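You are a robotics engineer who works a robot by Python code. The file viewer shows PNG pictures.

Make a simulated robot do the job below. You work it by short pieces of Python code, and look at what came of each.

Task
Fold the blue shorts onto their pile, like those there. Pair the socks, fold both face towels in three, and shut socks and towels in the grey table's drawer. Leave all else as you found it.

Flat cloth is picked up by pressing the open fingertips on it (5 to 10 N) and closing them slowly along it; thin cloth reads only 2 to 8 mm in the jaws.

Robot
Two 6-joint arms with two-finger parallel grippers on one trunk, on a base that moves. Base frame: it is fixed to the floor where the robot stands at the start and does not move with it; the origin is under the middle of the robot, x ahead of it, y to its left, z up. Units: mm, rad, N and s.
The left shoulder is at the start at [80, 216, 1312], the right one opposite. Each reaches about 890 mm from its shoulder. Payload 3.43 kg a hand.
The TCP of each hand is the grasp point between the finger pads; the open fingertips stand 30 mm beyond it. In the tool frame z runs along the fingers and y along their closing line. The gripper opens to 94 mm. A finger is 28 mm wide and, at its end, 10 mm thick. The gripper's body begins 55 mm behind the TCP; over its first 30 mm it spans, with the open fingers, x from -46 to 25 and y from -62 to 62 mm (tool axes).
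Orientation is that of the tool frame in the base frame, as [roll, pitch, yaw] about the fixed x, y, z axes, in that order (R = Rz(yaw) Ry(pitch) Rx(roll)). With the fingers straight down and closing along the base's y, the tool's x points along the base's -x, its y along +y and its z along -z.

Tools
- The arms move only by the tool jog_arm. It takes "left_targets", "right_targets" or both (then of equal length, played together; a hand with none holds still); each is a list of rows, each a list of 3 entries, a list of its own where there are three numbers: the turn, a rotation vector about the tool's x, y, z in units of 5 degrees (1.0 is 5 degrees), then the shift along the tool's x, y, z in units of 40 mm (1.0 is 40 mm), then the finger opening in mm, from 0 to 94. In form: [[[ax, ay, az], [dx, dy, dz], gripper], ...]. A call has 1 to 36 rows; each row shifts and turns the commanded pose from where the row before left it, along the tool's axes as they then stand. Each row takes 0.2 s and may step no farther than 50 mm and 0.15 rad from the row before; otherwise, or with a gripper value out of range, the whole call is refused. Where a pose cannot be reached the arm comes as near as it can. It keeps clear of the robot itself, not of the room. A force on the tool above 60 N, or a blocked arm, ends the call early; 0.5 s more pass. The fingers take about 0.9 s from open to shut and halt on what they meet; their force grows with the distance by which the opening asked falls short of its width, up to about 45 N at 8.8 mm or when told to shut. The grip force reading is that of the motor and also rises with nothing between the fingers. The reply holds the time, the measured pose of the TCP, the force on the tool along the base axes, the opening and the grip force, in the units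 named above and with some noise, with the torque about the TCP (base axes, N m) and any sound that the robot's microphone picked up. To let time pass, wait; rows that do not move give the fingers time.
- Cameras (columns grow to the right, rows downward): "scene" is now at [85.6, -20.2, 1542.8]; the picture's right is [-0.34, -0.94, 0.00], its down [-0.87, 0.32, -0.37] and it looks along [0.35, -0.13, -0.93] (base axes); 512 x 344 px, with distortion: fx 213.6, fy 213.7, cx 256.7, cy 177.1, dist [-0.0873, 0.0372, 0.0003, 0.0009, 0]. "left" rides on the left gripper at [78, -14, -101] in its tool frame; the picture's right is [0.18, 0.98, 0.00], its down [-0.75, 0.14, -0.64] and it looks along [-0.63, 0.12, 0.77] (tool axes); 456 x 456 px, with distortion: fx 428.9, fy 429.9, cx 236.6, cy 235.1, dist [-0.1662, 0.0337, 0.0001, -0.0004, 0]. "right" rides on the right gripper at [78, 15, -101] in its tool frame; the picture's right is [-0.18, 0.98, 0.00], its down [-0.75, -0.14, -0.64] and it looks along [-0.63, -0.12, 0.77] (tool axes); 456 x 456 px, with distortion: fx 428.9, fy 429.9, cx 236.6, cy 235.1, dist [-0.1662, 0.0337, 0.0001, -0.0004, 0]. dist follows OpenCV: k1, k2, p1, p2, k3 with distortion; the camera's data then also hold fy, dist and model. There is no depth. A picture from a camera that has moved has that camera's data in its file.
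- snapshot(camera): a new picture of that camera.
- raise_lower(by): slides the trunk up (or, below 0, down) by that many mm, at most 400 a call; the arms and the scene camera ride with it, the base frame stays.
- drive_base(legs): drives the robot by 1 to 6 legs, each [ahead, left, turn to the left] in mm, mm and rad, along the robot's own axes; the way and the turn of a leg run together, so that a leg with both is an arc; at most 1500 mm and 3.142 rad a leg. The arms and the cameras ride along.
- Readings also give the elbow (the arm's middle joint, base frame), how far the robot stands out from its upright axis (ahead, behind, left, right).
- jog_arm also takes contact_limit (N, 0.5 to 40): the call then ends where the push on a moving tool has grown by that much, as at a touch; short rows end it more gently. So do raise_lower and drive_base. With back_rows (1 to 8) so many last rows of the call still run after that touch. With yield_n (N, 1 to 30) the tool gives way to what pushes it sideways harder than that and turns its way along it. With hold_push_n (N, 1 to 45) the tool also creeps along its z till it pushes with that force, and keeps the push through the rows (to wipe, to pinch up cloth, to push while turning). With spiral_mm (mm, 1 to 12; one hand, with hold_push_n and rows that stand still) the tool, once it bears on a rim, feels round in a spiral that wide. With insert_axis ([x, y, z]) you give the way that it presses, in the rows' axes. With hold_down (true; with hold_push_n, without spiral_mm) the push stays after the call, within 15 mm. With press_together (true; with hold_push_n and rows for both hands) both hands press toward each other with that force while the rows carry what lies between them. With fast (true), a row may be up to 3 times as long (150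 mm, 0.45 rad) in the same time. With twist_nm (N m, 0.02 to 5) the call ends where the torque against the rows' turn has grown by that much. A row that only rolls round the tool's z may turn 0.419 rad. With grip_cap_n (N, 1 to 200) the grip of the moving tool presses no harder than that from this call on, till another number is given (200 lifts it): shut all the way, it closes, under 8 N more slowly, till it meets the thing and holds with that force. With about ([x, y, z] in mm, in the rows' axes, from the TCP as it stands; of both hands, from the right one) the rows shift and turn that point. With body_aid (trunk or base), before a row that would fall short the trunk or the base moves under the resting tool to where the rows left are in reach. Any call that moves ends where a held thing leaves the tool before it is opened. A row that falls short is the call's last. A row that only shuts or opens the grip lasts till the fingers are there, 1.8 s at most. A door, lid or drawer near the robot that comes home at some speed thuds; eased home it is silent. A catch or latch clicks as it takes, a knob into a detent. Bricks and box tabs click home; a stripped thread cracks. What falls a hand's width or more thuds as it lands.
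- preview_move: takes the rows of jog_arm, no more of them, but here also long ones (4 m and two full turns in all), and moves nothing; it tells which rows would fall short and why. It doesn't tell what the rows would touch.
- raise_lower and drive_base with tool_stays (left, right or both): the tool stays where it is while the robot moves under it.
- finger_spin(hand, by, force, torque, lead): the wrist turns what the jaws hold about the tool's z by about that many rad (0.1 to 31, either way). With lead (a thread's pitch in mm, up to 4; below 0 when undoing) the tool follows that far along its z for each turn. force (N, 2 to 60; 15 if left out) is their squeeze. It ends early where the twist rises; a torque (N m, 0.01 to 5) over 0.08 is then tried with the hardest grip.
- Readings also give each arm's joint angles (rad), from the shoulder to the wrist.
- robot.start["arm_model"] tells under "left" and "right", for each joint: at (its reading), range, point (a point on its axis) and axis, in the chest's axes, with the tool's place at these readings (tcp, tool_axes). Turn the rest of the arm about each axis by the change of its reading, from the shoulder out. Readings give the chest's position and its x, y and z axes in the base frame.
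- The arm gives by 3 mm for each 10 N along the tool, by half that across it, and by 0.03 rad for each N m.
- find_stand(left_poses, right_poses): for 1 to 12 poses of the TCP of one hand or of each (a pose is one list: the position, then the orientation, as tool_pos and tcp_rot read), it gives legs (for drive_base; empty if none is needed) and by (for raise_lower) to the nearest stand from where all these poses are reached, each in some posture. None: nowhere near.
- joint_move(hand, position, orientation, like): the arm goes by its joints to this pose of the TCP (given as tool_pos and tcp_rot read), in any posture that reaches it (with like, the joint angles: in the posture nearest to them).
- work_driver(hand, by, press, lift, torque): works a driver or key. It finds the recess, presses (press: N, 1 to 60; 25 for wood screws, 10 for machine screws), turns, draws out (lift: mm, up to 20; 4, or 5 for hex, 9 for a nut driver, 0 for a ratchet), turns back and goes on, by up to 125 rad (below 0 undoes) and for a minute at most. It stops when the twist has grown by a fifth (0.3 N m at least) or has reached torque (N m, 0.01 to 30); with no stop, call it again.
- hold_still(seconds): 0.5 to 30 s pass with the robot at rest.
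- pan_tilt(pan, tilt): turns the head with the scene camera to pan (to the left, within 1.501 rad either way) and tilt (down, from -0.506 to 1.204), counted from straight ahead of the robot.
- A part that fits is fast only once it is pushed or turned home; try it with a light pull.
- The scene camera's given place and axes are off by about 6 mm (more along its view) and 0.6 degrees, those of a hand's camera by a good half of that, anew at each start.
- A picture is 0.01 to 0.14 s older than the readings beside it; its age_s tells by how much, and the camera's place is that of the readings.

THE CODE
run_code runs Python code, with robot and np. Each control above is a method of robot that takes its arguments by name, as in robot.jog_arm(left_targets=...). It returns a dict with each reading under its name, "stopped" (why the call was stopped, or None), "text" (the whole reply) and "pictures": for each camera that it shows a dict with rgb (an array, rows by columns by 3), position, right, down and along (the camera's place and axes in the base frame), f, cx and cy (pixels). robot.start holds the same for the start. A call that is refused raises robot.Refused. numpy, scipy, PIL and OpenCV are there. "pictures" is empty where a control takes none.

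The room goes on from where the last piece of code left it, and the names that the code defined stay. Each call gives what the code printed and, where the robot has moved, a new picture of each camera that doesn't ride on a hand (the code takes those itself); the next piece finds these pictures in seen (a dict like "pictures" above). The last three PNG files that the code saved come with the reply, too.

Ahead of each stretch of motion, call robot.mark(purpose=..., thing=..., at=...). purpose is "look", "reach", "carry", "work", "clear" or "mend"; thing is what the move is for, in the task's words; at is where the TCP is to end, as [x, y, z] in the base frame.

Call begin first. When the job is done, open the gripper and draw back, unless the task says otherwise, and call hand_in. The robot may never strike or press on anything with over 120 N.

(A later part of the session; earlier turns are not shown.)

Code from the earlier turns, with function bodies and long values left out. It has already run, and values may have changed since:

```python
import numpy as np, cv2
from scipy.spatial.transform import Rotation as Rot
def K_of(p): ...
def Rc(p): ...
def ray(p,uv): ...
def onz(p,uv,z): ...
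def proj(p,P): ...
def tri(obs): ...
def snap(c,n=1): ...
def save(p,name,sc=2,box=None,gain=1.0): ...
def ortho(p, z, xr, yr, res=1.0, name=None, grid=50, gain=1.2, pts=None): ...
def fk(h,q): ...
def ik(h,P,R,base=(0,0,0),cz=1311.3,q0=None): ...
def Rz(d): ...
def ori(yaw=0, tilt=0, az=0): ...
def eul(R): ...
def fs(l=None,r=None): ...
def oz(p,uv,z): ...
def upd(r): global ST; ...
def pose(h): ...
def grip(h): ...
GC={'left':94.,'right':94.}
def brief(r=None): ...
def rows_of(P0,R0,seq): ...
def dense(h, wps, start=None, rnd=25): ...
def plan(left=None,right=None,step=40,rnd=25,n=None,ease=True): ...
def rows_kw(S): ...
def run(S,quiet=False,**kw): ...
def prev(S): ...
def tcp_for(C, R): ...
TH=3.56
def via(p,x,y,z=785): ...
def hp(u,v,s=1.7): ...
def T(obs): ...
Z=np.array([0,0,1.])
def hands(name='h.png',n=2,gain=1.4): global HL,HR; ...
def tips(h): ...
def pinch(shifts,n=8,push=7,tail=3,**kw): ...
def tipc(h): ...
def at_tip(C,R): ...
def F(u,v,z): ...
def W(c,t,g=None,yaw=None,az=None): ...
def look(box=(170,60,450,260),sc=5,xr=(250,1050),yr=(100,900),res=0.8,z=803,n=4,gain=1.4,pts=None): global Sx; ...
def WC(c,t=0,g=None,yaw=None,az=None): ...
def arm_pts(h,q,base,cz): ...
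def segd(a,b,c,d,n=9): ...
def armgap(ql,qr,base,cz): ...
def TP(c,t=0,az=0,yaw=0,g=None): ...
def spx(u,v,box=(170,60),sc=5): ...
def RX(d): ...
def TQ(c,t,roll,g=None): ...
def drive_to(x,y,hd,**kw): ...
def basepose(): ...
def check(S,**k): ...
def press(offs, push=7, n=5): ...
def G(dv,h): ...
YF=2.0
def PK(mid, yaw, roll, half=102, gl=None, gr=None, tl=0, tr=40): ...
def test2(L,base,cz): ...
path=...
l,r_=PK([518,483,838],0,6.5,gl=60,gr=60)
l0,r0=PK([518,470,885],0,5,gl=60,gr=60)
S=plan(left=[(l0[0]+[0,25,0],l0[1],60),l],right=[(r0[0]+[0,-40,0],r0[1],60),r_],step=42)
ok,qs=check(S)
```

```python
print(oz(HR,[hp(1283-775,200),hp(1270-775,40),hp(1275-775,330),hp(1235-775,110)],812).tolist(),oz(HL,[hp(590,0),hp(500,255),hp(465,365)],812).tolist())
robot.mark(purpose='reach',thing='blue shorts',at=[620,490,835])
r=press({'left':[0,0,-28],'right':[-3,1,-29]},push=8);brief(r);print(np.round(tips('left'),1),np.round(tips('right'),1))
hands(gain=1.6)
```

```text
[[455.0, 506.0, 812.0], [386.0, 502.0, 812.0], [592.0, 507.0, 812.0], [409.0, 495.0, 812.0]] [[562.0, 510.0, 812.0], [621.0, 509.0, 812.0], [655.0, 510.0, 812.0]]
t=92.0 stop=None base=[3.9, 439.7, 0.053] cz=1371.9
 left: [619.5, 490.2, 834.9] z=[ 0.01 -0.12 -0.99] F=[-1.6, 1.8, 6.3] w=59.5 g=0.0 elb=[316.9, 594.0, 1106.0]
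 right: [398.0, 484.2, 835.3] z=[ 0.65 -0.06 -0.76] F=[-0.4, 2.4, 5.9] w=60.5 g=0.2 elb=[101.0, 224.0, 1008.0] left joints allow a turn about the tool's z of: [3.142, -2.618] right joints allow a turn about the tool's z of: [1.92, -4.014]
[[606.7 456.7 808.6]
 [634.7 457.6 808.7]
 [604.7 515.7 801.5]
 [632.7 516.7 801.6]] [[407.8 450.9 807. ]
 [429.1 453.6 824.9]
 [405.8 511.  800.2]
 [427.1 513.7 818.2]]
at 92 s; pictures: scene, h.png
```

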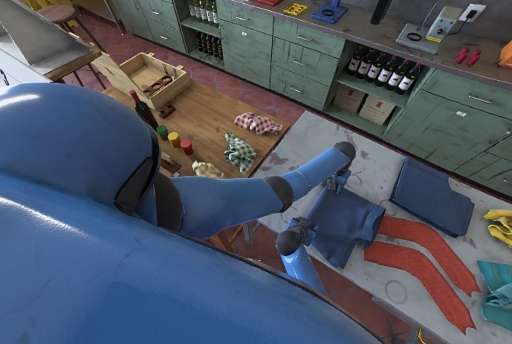

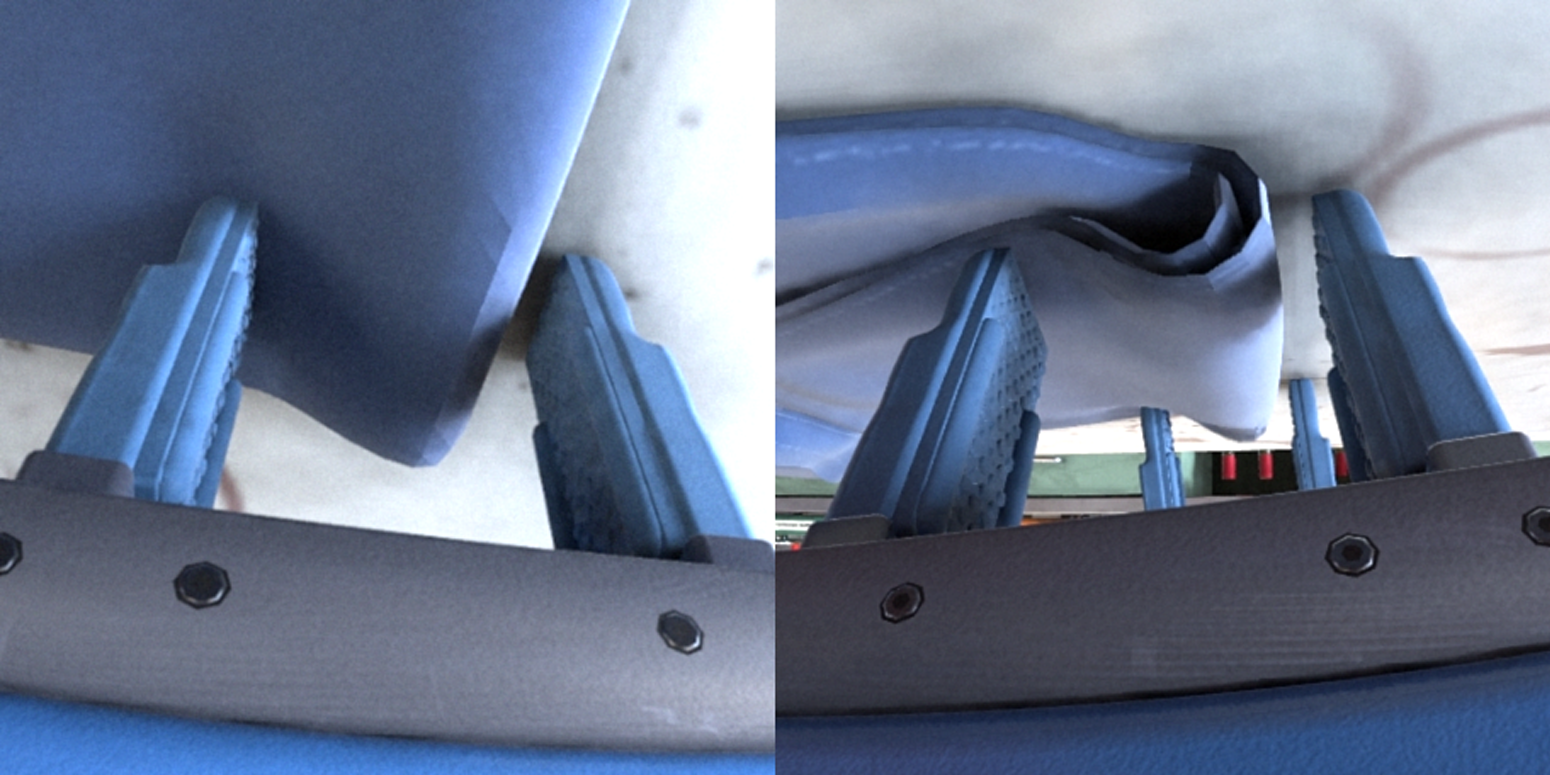

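```python
sh=-pose('left')[1][:,1]*22
r=pinch({'left':sh,'right':sh},push=7,n=8)
hands(gain=1.6)
```

```text
t=94.4 stop=None base=[4.0, 439.7, 0.053] cz=1371.8
 left: [620.1, 469.1, 841.6] z=[ 0.   -0.12 -0.99] F=[-3.4, 4.0, 7.6] w=13.0 g=44.8 elb=[323.0, 583.0, 1113.0]
 right: [401.4, 464.8, 837.7] z=[ 0.66 -0.06 -0.75] F=[0.4, 3.7, 8.7] w=9.6 g=44.9 elb=[92.0, 210.0, 1008.0] left joints allow a turn about the tool's z of: [3.316, -2.618] right joints allow a turn about the tool's z of: [1.92, -3.84]
at 94 s; pictures: scene, h.png
```

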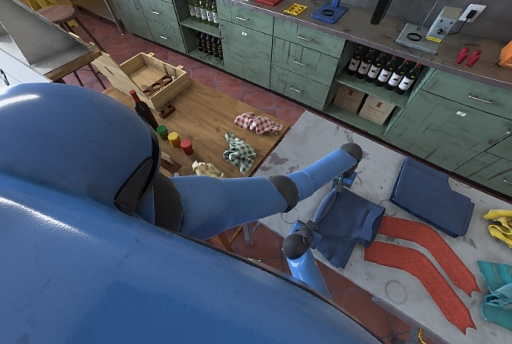

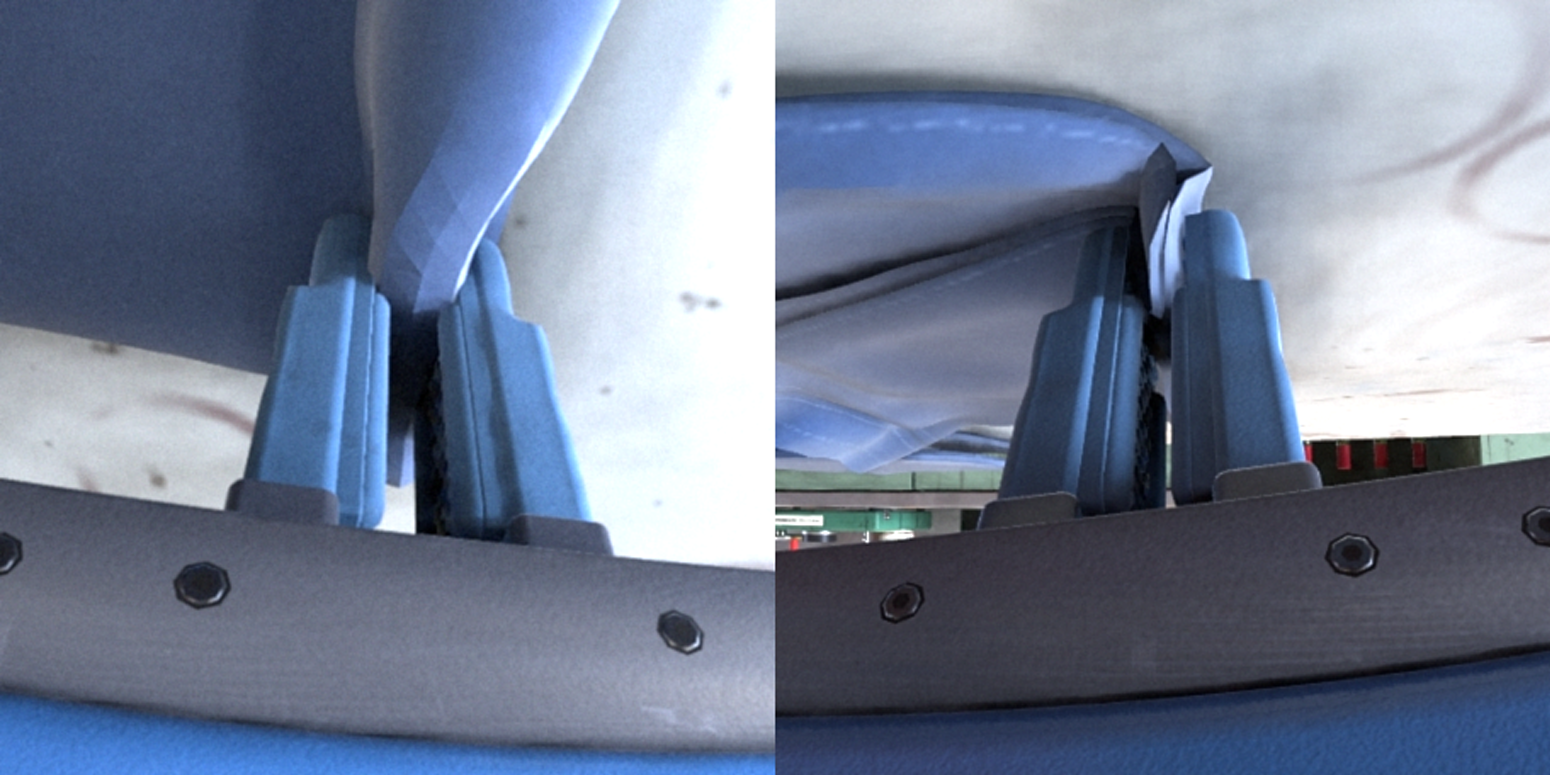

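```python
path=[PK([521,462,840],0,6.5),PK([524,440,910],0,6),PK([533,435,985],10,10),PK([548,440,1045],35,20),PK([568,445,1075],63,33),PK([590,450,1088],92,45)]
S=plan(left=[p[0] for p in path],right=[p[1] for p in path],n=22)
d=[np.linalg.norm((a[0]+30*a[1][:,2])-(b_[0]+30*b_[1][:,2])) for a,b_ in zip(S['left'],S['right'])];print(np.round(d),np.linalg.norm(tipc('left')-tipc('right')))
def pairpath(keys,n,fn):
    # interpolate the parameters, so that both hands move as one
    K=np.array([np.r_[k[0],k[1:]] for k in keys],float)
    w=np.r_[np.ones(3),np.full(K.shape[1]-3,4.0)]
    s=np.r_[0,np.cumsum(np.linalg.norm(np.diff(K,axis=0)*w,axis=1))];s/=s[-1]
    from scipy.interpolate import PchipInterpolator
    f=PchipInterpolator(s,K)
    v=np.minimum(1,np.minimum(np.arange(1,n+1),np.arange(n,0,-1))/2.0);t=np.cumsum(v)/v.sum()
    out={'left':[],'right':[]}
    for k in f(t):
        a,b_=fn(k[:3],*k[3:]);out['left'].append((a[0],a[1],GC['left']));out['right'].append((b_[0],b_[1],GC['right']))
    return out
m0=(tipc('left')+tipc('right'))/2-Z*4
PK2=lambda m,y,r:PK(m,y,r,half=100.5)
S=pairpath([(m0,0,6.5),([522,440,910],0,6),([533,435,985],10,10),([548,440,1045],35,20),([568,445,1075],63,33),([590,450,1088],92,45)],22,PK2)
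print(np.round(S['left'][0][0]-pose('left')[0],1),np.round(S['right'][0][0]-pose('right')[0],1))
ok,qs=check(S);prev(S)
robot.mark(purpose='carry',thing='blue shorts',at=S['left'][-1][0].tolist())
if ok: run(S);hands(gain=1.6);look(box=(240,100,460,290),sc=6,xr=(300,1050),yr=(-100,700))
```

```text
[202. 204. 204. 204. 204. 204. 201. 200. 200. 202. 203. 200. 198. 198.
 200. 202. 201. 198. 197. 199. 202. 204.] 199.09041274865496
[ 0.9 -2.4 11.6] [-0.6 -5.5 17.5]
left n 22 maxerr 0.0 @ 20 low elbow [ 200.  615. 1033.] maxdq 0.11 qend [-0.4   0.27  0.    2.18 -0.29 -1.7   1.83]
right n 22 maxerr 0.0 @ 17 low elbow [ 100.  227. 1008.] maxdq 0.16 qend [ 0.16  0.24  0.    2.1   0.82 -1.64 -1.67]
every row is in reach
t=99.2 stop=None base=[4.0, 439.7, 0.053] cz=1371.8
 left: [562.9, 546.1, 1105.6] z=[ 0.7   0.05 -0.71] F=[-0.2, 0.0, -1.6] w=11.7 g=40.0 elb=[199.0, 614.0, 1031.0]
 right: [578.9, 325.8, 1105.0] z=[ 0.5   0.67 -0.55] F=[-1.0, 2.9, -0.7] w=7.7 g=36.5 elb=[220.0, 215.0, 1027.0] left joints allow a turn about the tool's z of: [4.712, -1.047] right joints allow a turn about the tool's z of: [4.538, -1.222]
at 100 s; pictures: scene, h.png, s.png, o.png
```

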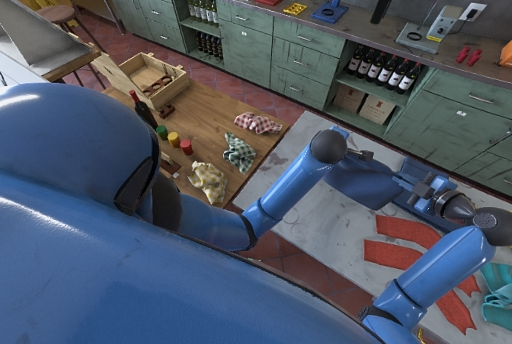

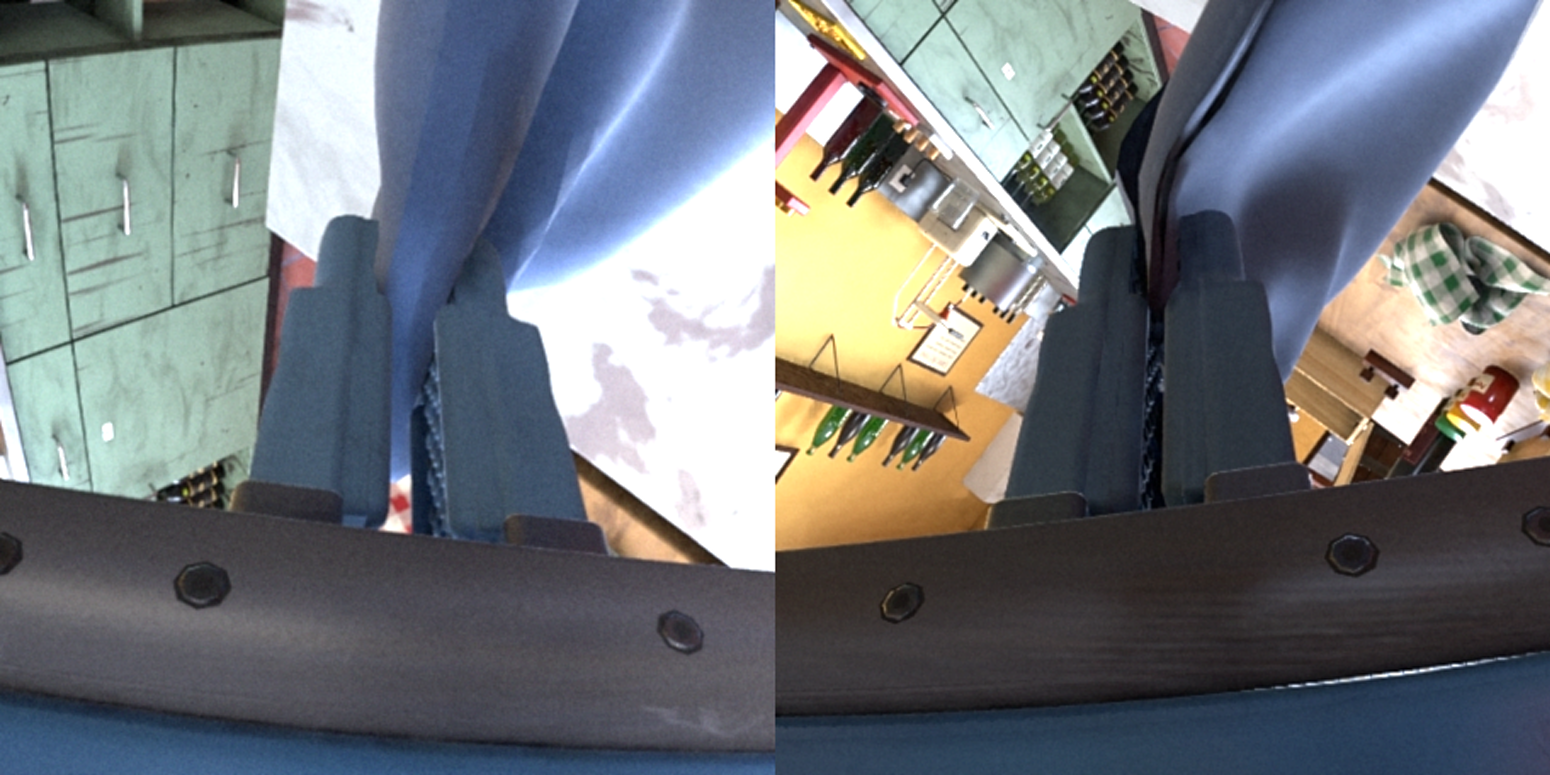

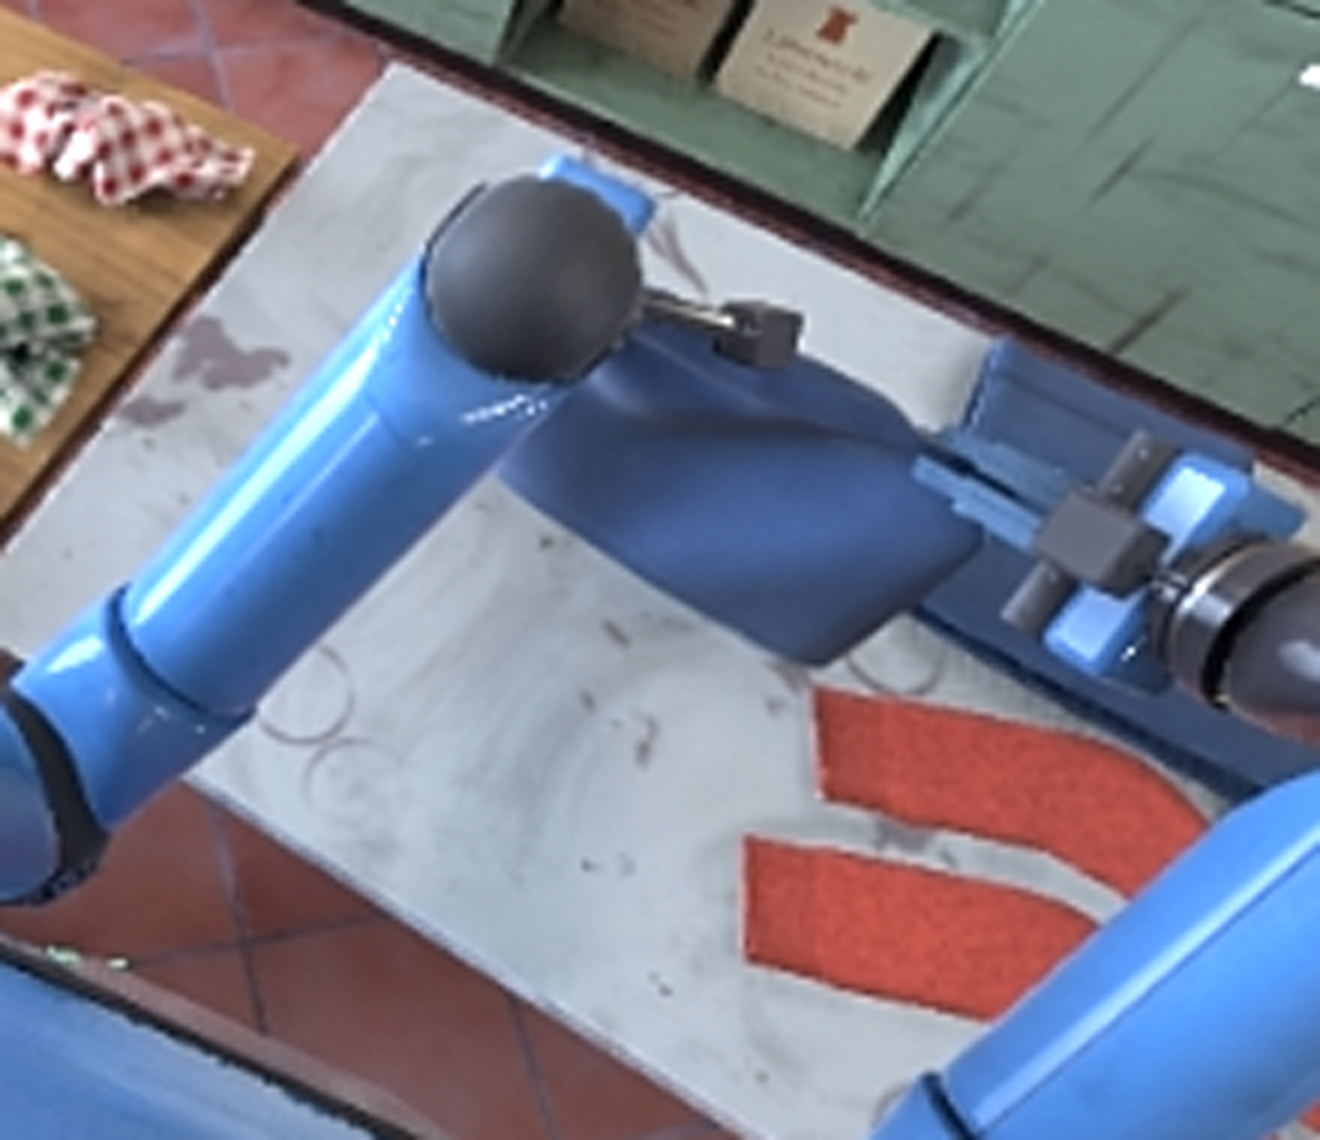

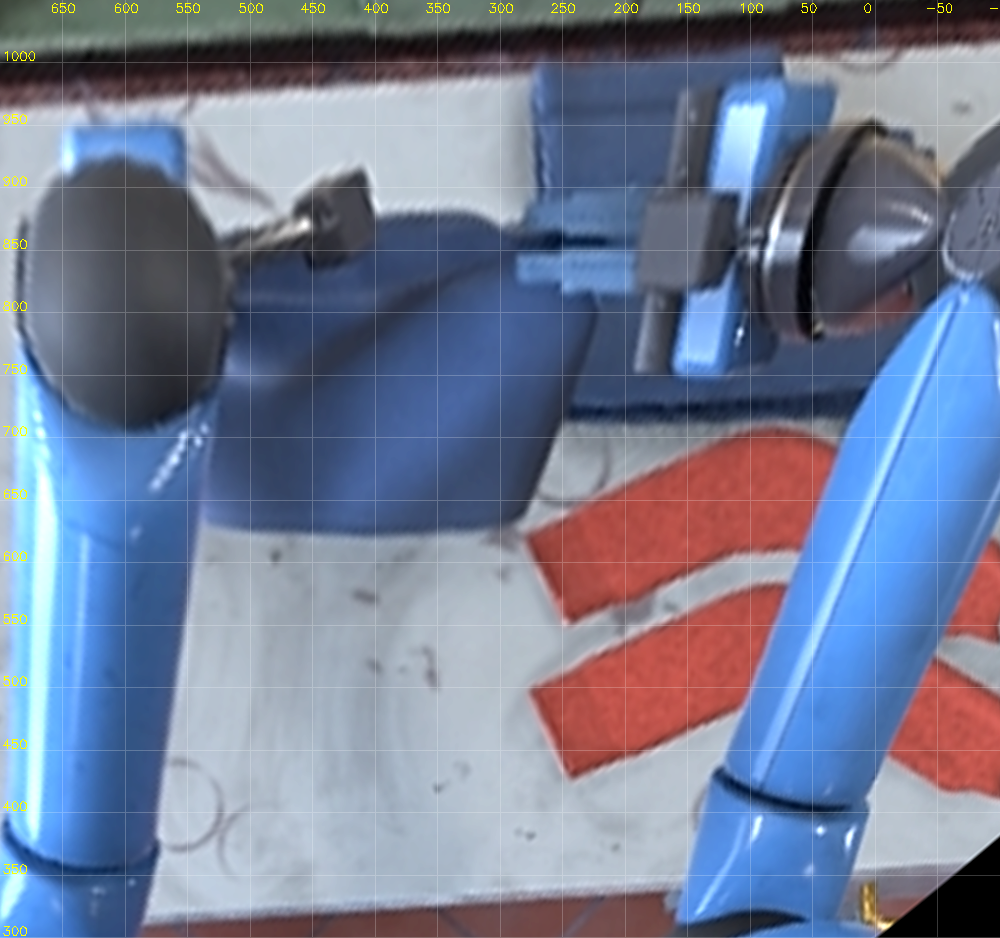

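```python
UP=Rz(4)@[1,0,0];VP=Rz(4)@[0,1,0]
ME=np.array([771,122,836.])
def M(du,h): return ME+UP*du+Z*h
test2([PK2(M(205,245),92,52),PK2(M(100,90),92,35),PK2(M(0,0),92,15)],(120,125,0.06),1372)
robot.mark(purpose='carry',thing='blue shorts',at=PK2(M(205,245),92,52)[0][0].tolist())
r=drive_to(115,125,TH)
m0=(tipc('left')+tipc('right'))/2-Z*3
S=pairpath([(m0,92,45),(M(200,235),92,52)],9,PK2)
ok,qs=check(S)
if ok: run(S);hands(gain=1.6);look(box=(240,80,460,270),sc=6,xr=(500,1300),yr=(-250,500))
```

```text
0 0 gap 256 [-0.26  0.85  0.    1.04 -0.25 -1.02  1.87] [ 0.12  0.94  0.    0.79  0.92 -1.12 -2.21]
0 0 gap 256 [-0.29  0.61  0.    1.15 -0.18 -1.17  1.89] [ 0.14  0.66  0.    0.94  0.83 -1.24 -2.08]
0 0 gap 256 [-0.3   0.52  0.    1.12 -0.08 -1.4   1.89] [ 0.15  0.53  0.    0.97  0.74 -1.42 -1.91]
t=102.9 stop=None base=[127.5, 128.7, 0.066] cz=1371.8
 left: [673.5, 241.1, 1106.0] z=[ 0.71  0.05 -0.71] F=[0.4, -2.9, -2.2] w=11.7 g=40.4 elb=[311.0, 304.0, 1031.0]
 right: [691.7, 21.1, 1106.2] z=[ 0.5   0.67 -0.55] F=[0.0, 2.6, -0.8] w=7.7 g=36.4 elb=[335.0, -94.0, 1027.0]
left n 9 maxerr 0.0 @ 7 low elbow [ 318.  306. 1035.] maxdq 0.18 qend [-0.28  0.82  0.    1.06 -0.26 -1.01  1.89]
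right n 9 maxerr 0.0 @ 6 low elbow [ 342.  -93. 1030.] maxdq 0.22 qend [ 0.14  0.89  0.    0.85  0.92 -1.13 -2.2 ]
t=105.6 stop=None base=[127.5, 128.7, 0.066] cz=1371.8
 left: [940.6, 232.3, 1088.8] z=[ 0.79  0.06 -0.62] F=[0.5, -1.6, -1.8] w=11.5 g=39.4 elb=[473.0, 286.0, 1152.0]
 right: [954.1, 12.6, 1090.1] z=[ 0.56  0.68 -0.47] F=[0.4, 1.3, -0.1] w=7.5 g=36.3 elb=[521.0, -105.0, 1171.0] left joints allow a turn about the tool's z of: [4.887, -1.047] right joints allow a turn about the tool's z of: [5.061, -0.698]
at 107 s; pictures: scene, h.png, s.png, o.png
```

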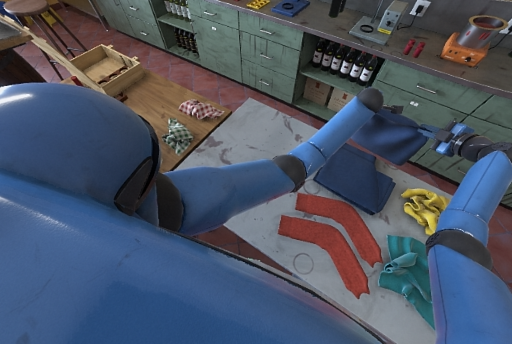

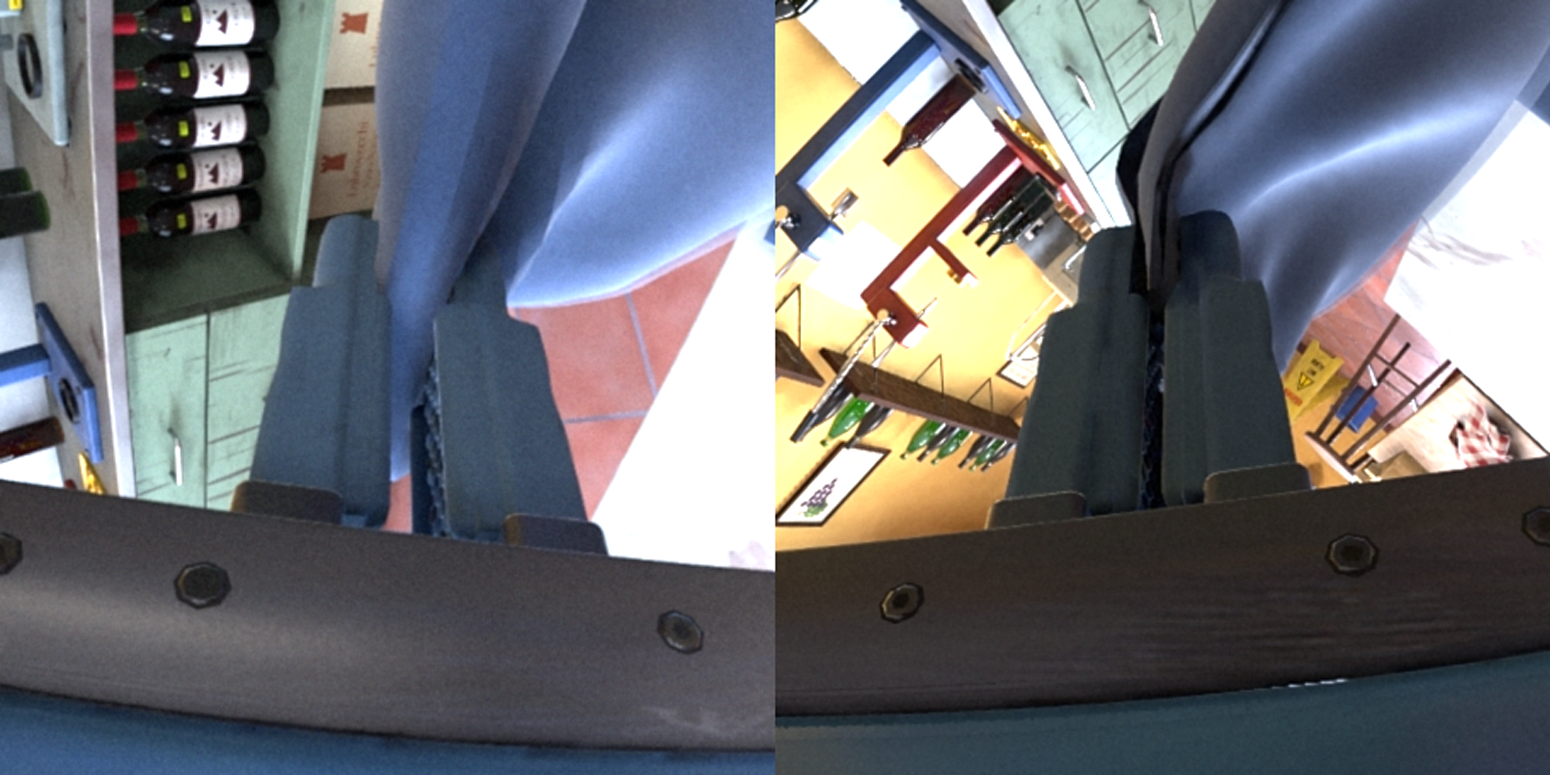

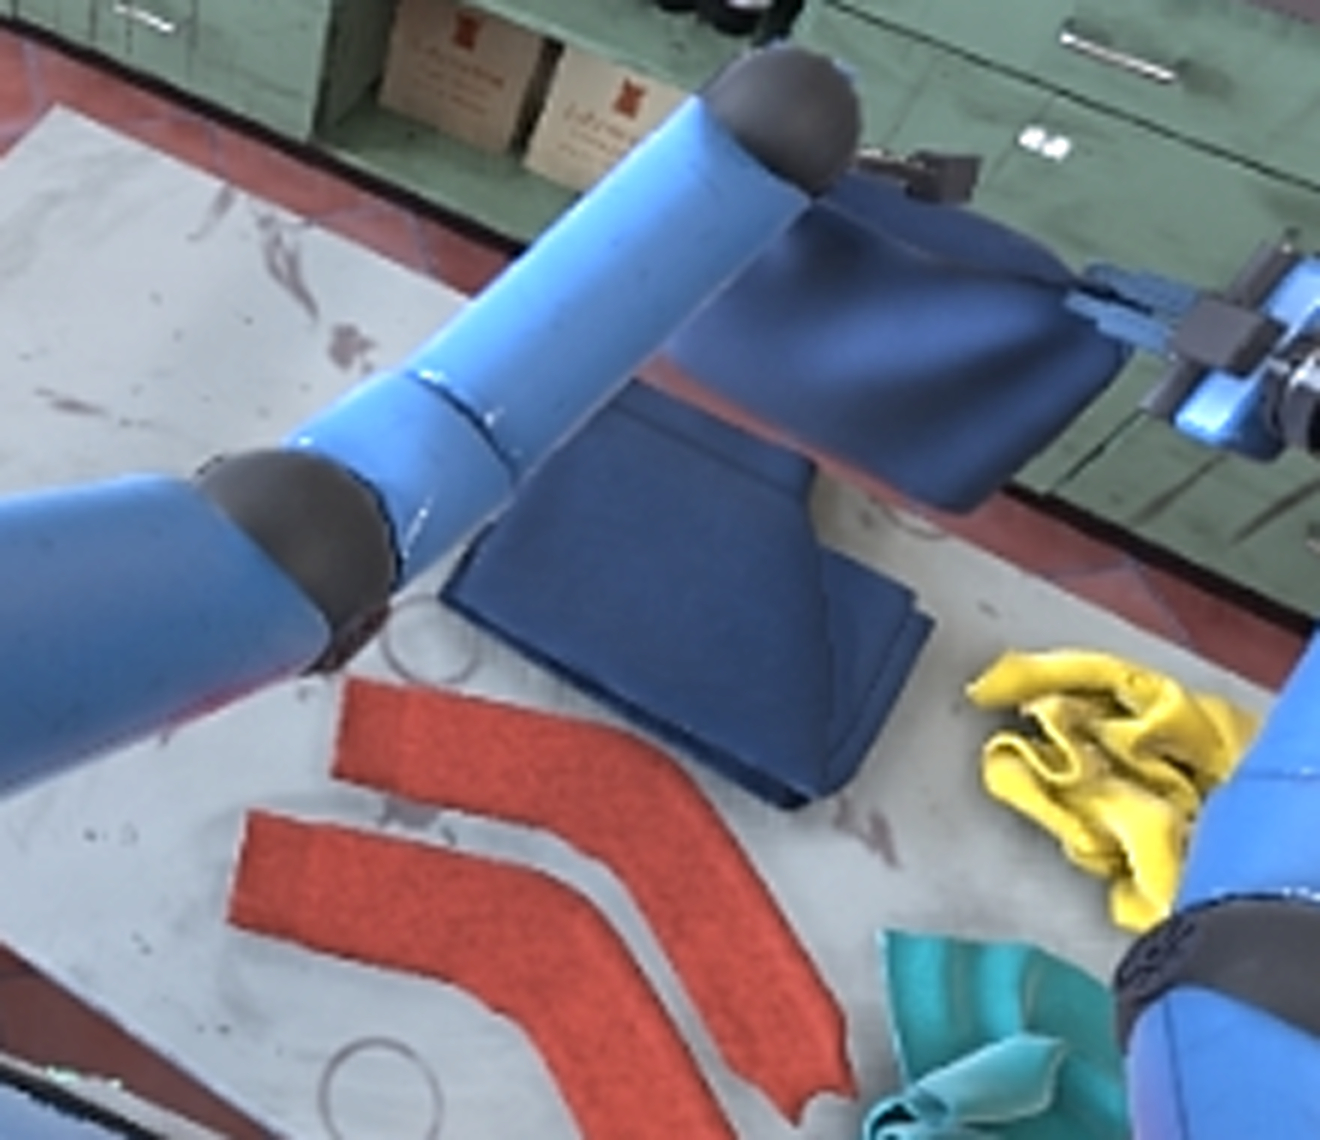

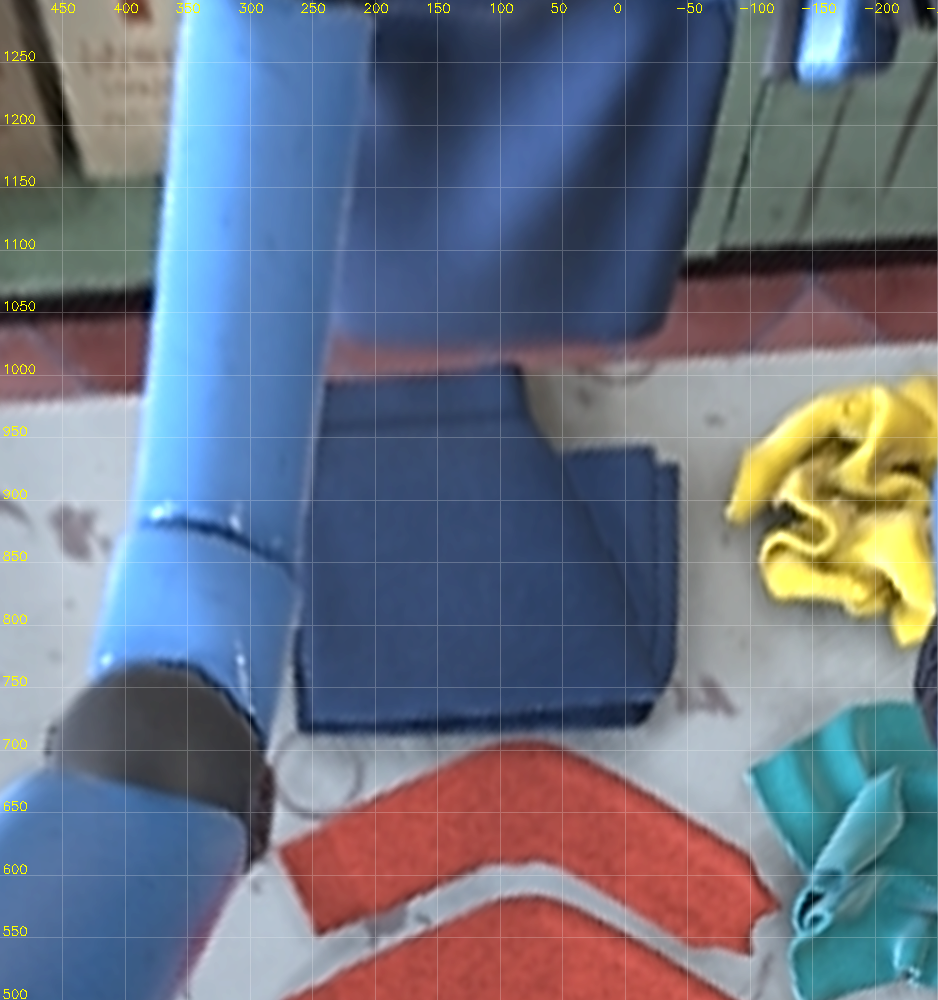

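```python
m0=(tipc('left')+tipc('right'))/2-Z*3
S=pairpath([(m0,92,52),(M(178,182),92,52),(M(110,108),92,48),(M(45,45),92,38)],12,PK2)
ok,qs=check(S)
robot.mark(purpose='carry',thing='blue shorts',at=S['left'][-1][0].tolist())
if ok: run(S);hands(gain=1.6);look(box=(280,110,440,260),sc=8,xr=(600,1100),yr=(-150,400),res=0.55,z=825)
```

```text
left n 12 maxerr 0.0 @ 0 low elbow [ 357.  301. 1052.] maxdq 0.05 qend [-0.34  0.4   0.    1.33 -0.23 -1.11  1.95]
right n 12 maxerr 0.0 @ 6 low elbow [ 400. -102. 1057.] maxdq 0.06 qend [ 0.17  0.43  0.    1.18  0.86 -1.23 -2.14]
t=109.8 stop=None base=[127.6, 128.7, 0.066] cz=1371.8
 left: [790.2, 224.1, 905.5] z=[ 0.62  0.04 -0.79] F=[-0.4, -0.9, 1.1] w=11.5 g=39.9 elb=[356.0, 301.0, 1052.0]
 right: [804.9, 3.0, 905.5] z=[ 0.43  0.67 -0.6 ] F=[0.5, 2.6, 0.5] w=7.5 g=36.3 elb=[399.0, -102.0, 1057.0] left joints allow a turn about the tool's z of: [4.887, -1.047] right joints allow a turn about the tool's z of: [5.061, -0.873]
at 110 s; pictures: scene, h.png, s.png, o.png
```

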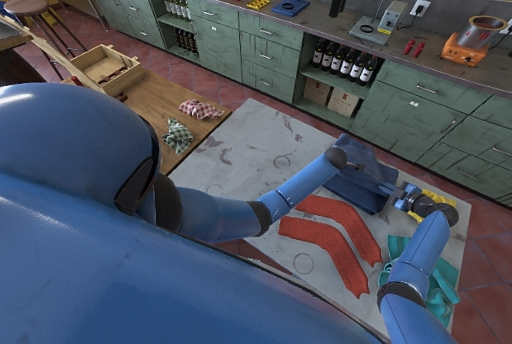

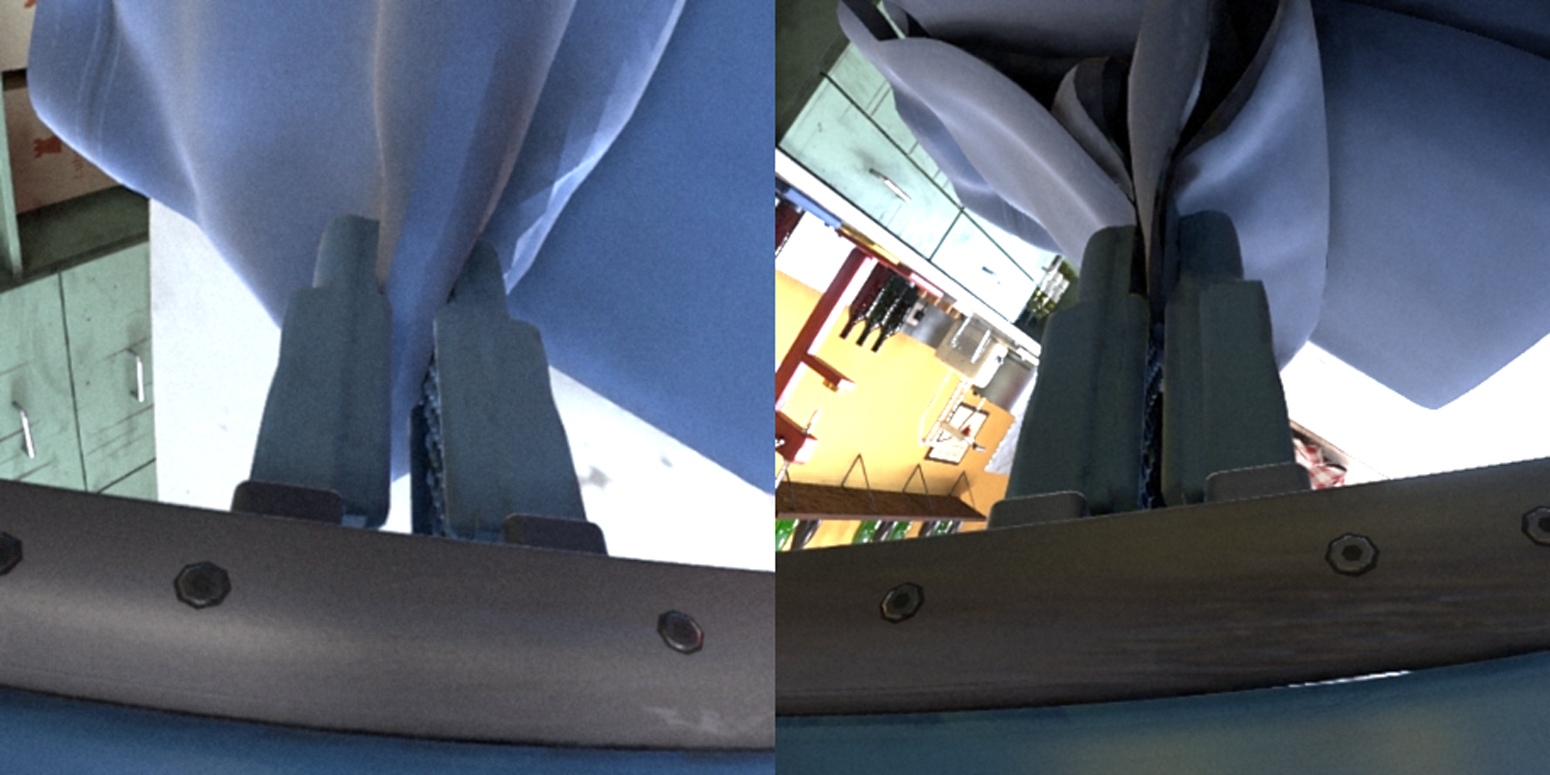

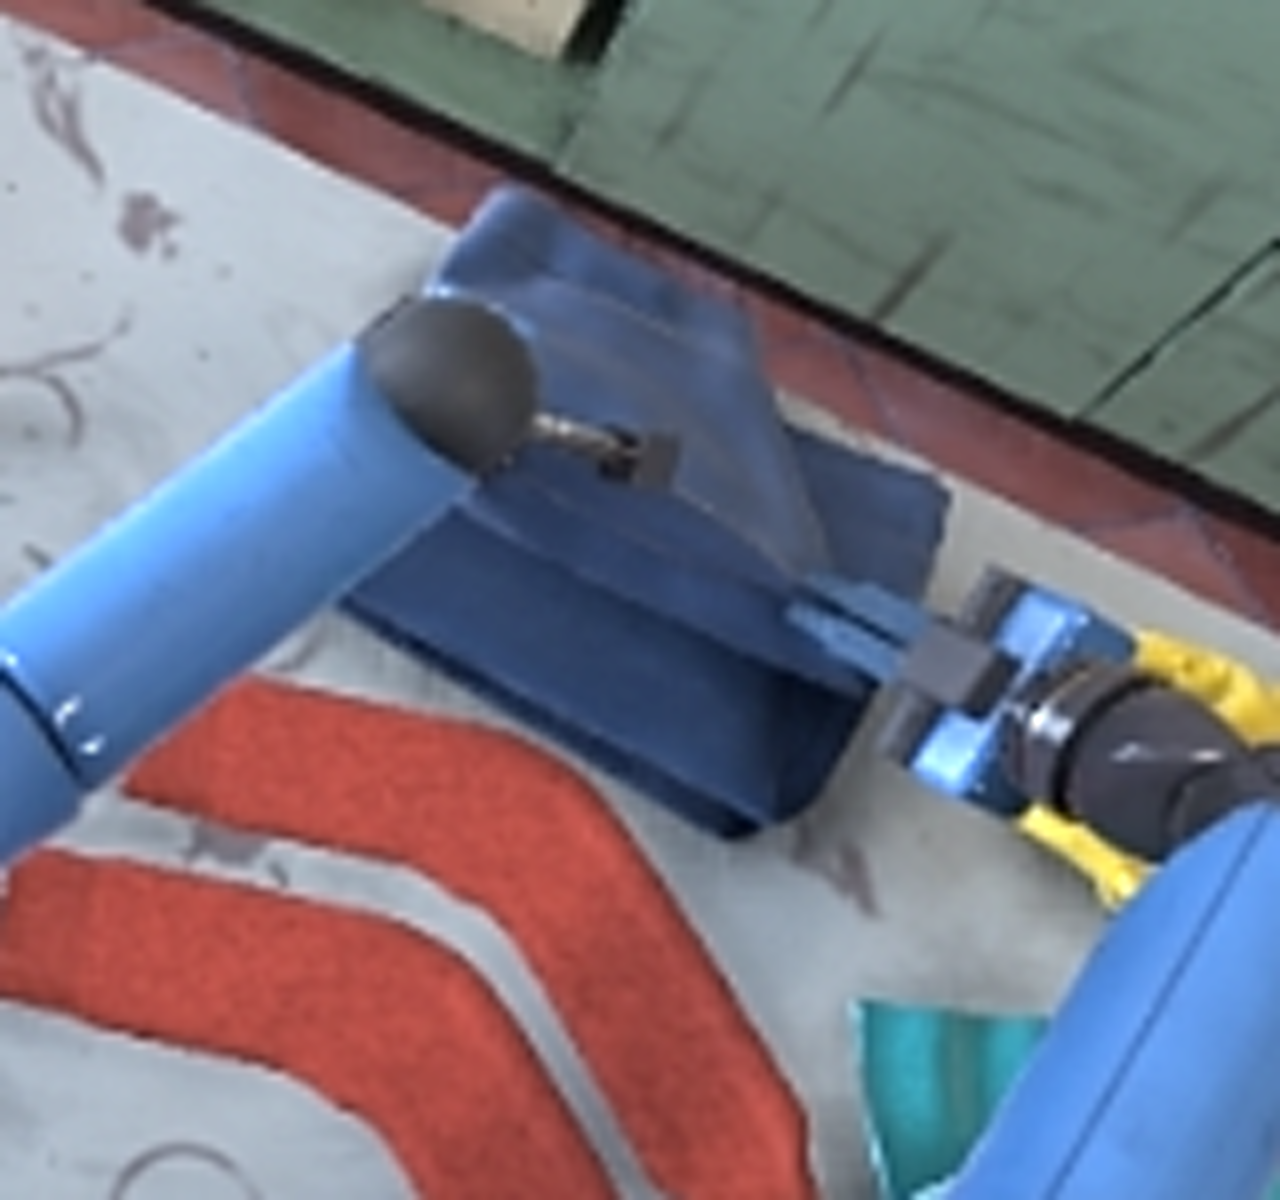

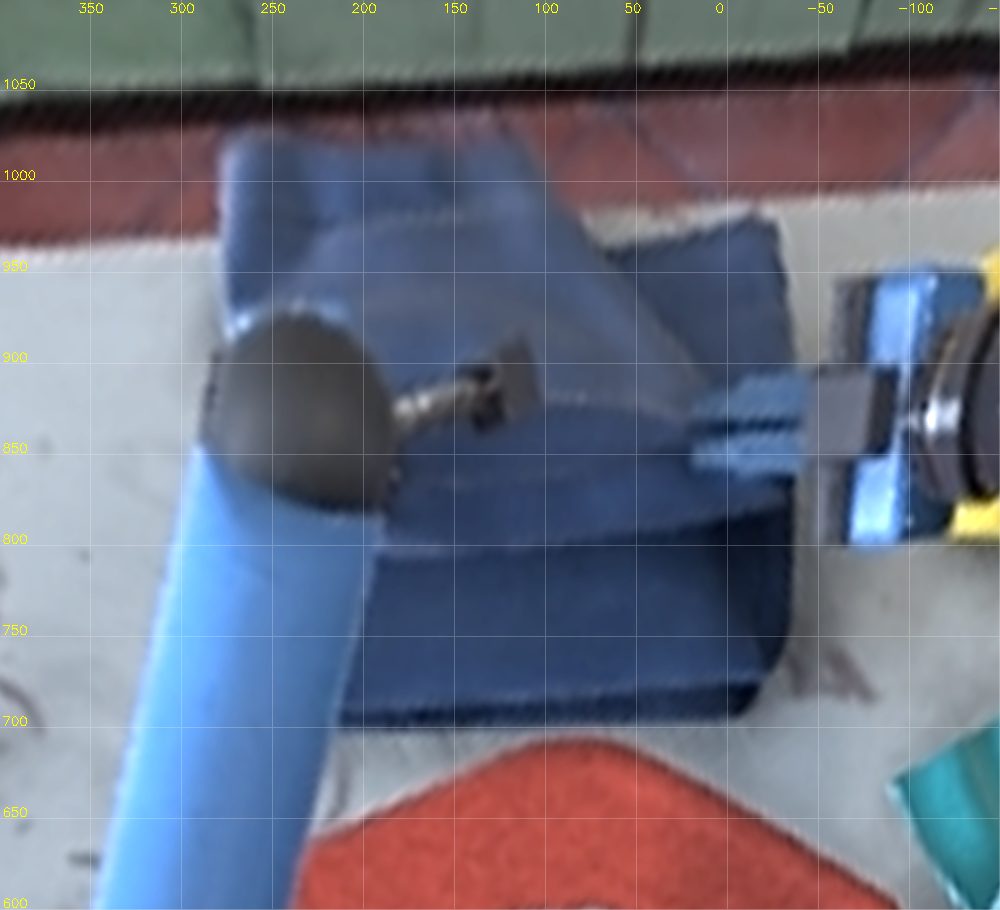

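```python
m0=(tipc('left')+tipc('right'))/2-Z*3
S=pairpath([(m0,92,38),(M(8,26),92,32),(M(-12,8),92,22)],7,PK2)
ok,qs=check(S)
robot.mark(purpose='carry',thing='blue shorts',at=S['left'][-1][0].tolist())
if ok: run(S);hands(gain=1.6);look(box=(280,110,440,260),sc=8,xr=(600,1100),yr=(-150,400),res=0.55,z=830)
```

```text
left n 7 maxerr 0.0 @ 5 low elbow [ 341.  303. 1044.] maxdq 0.05 qend [-0.34  0.4   0.    1.32 -0.13 -1.36  1.92]
right n 7 maxerr 0.0 @ 0 low elbow [ 379. -101. 1046.] maxdq 0.04 qend [ 0.17  0.39  0.    1.2   0.76 -1.41 -1.94]
t=111.7 stop=None base=[127.7, 128.7, 0.066] cz=1371.9
 left: [741.7, 221.6, 874.7] z=[ 0.38  0.03 -0.92] F=[2.7, -0.6, 6.2] w=11.8 g=40.3 elb=[356.0, 301.0, 1052.0]
 right: [755.6, 1.3, 874.9] z=[ 0.24  0.66 -0.71] F=[1.3, 1.2, 1.2] w=7.7 g=36.4 elb=[389.0, -101.0, 1051.0] left joints allow a turn about the tool's z of: [4.887, -1.047] right joints allow a turn about the tool's z of: [4.887, -1.047]
at 112 s; pictures: scene, h.png, s.png, o.png
```

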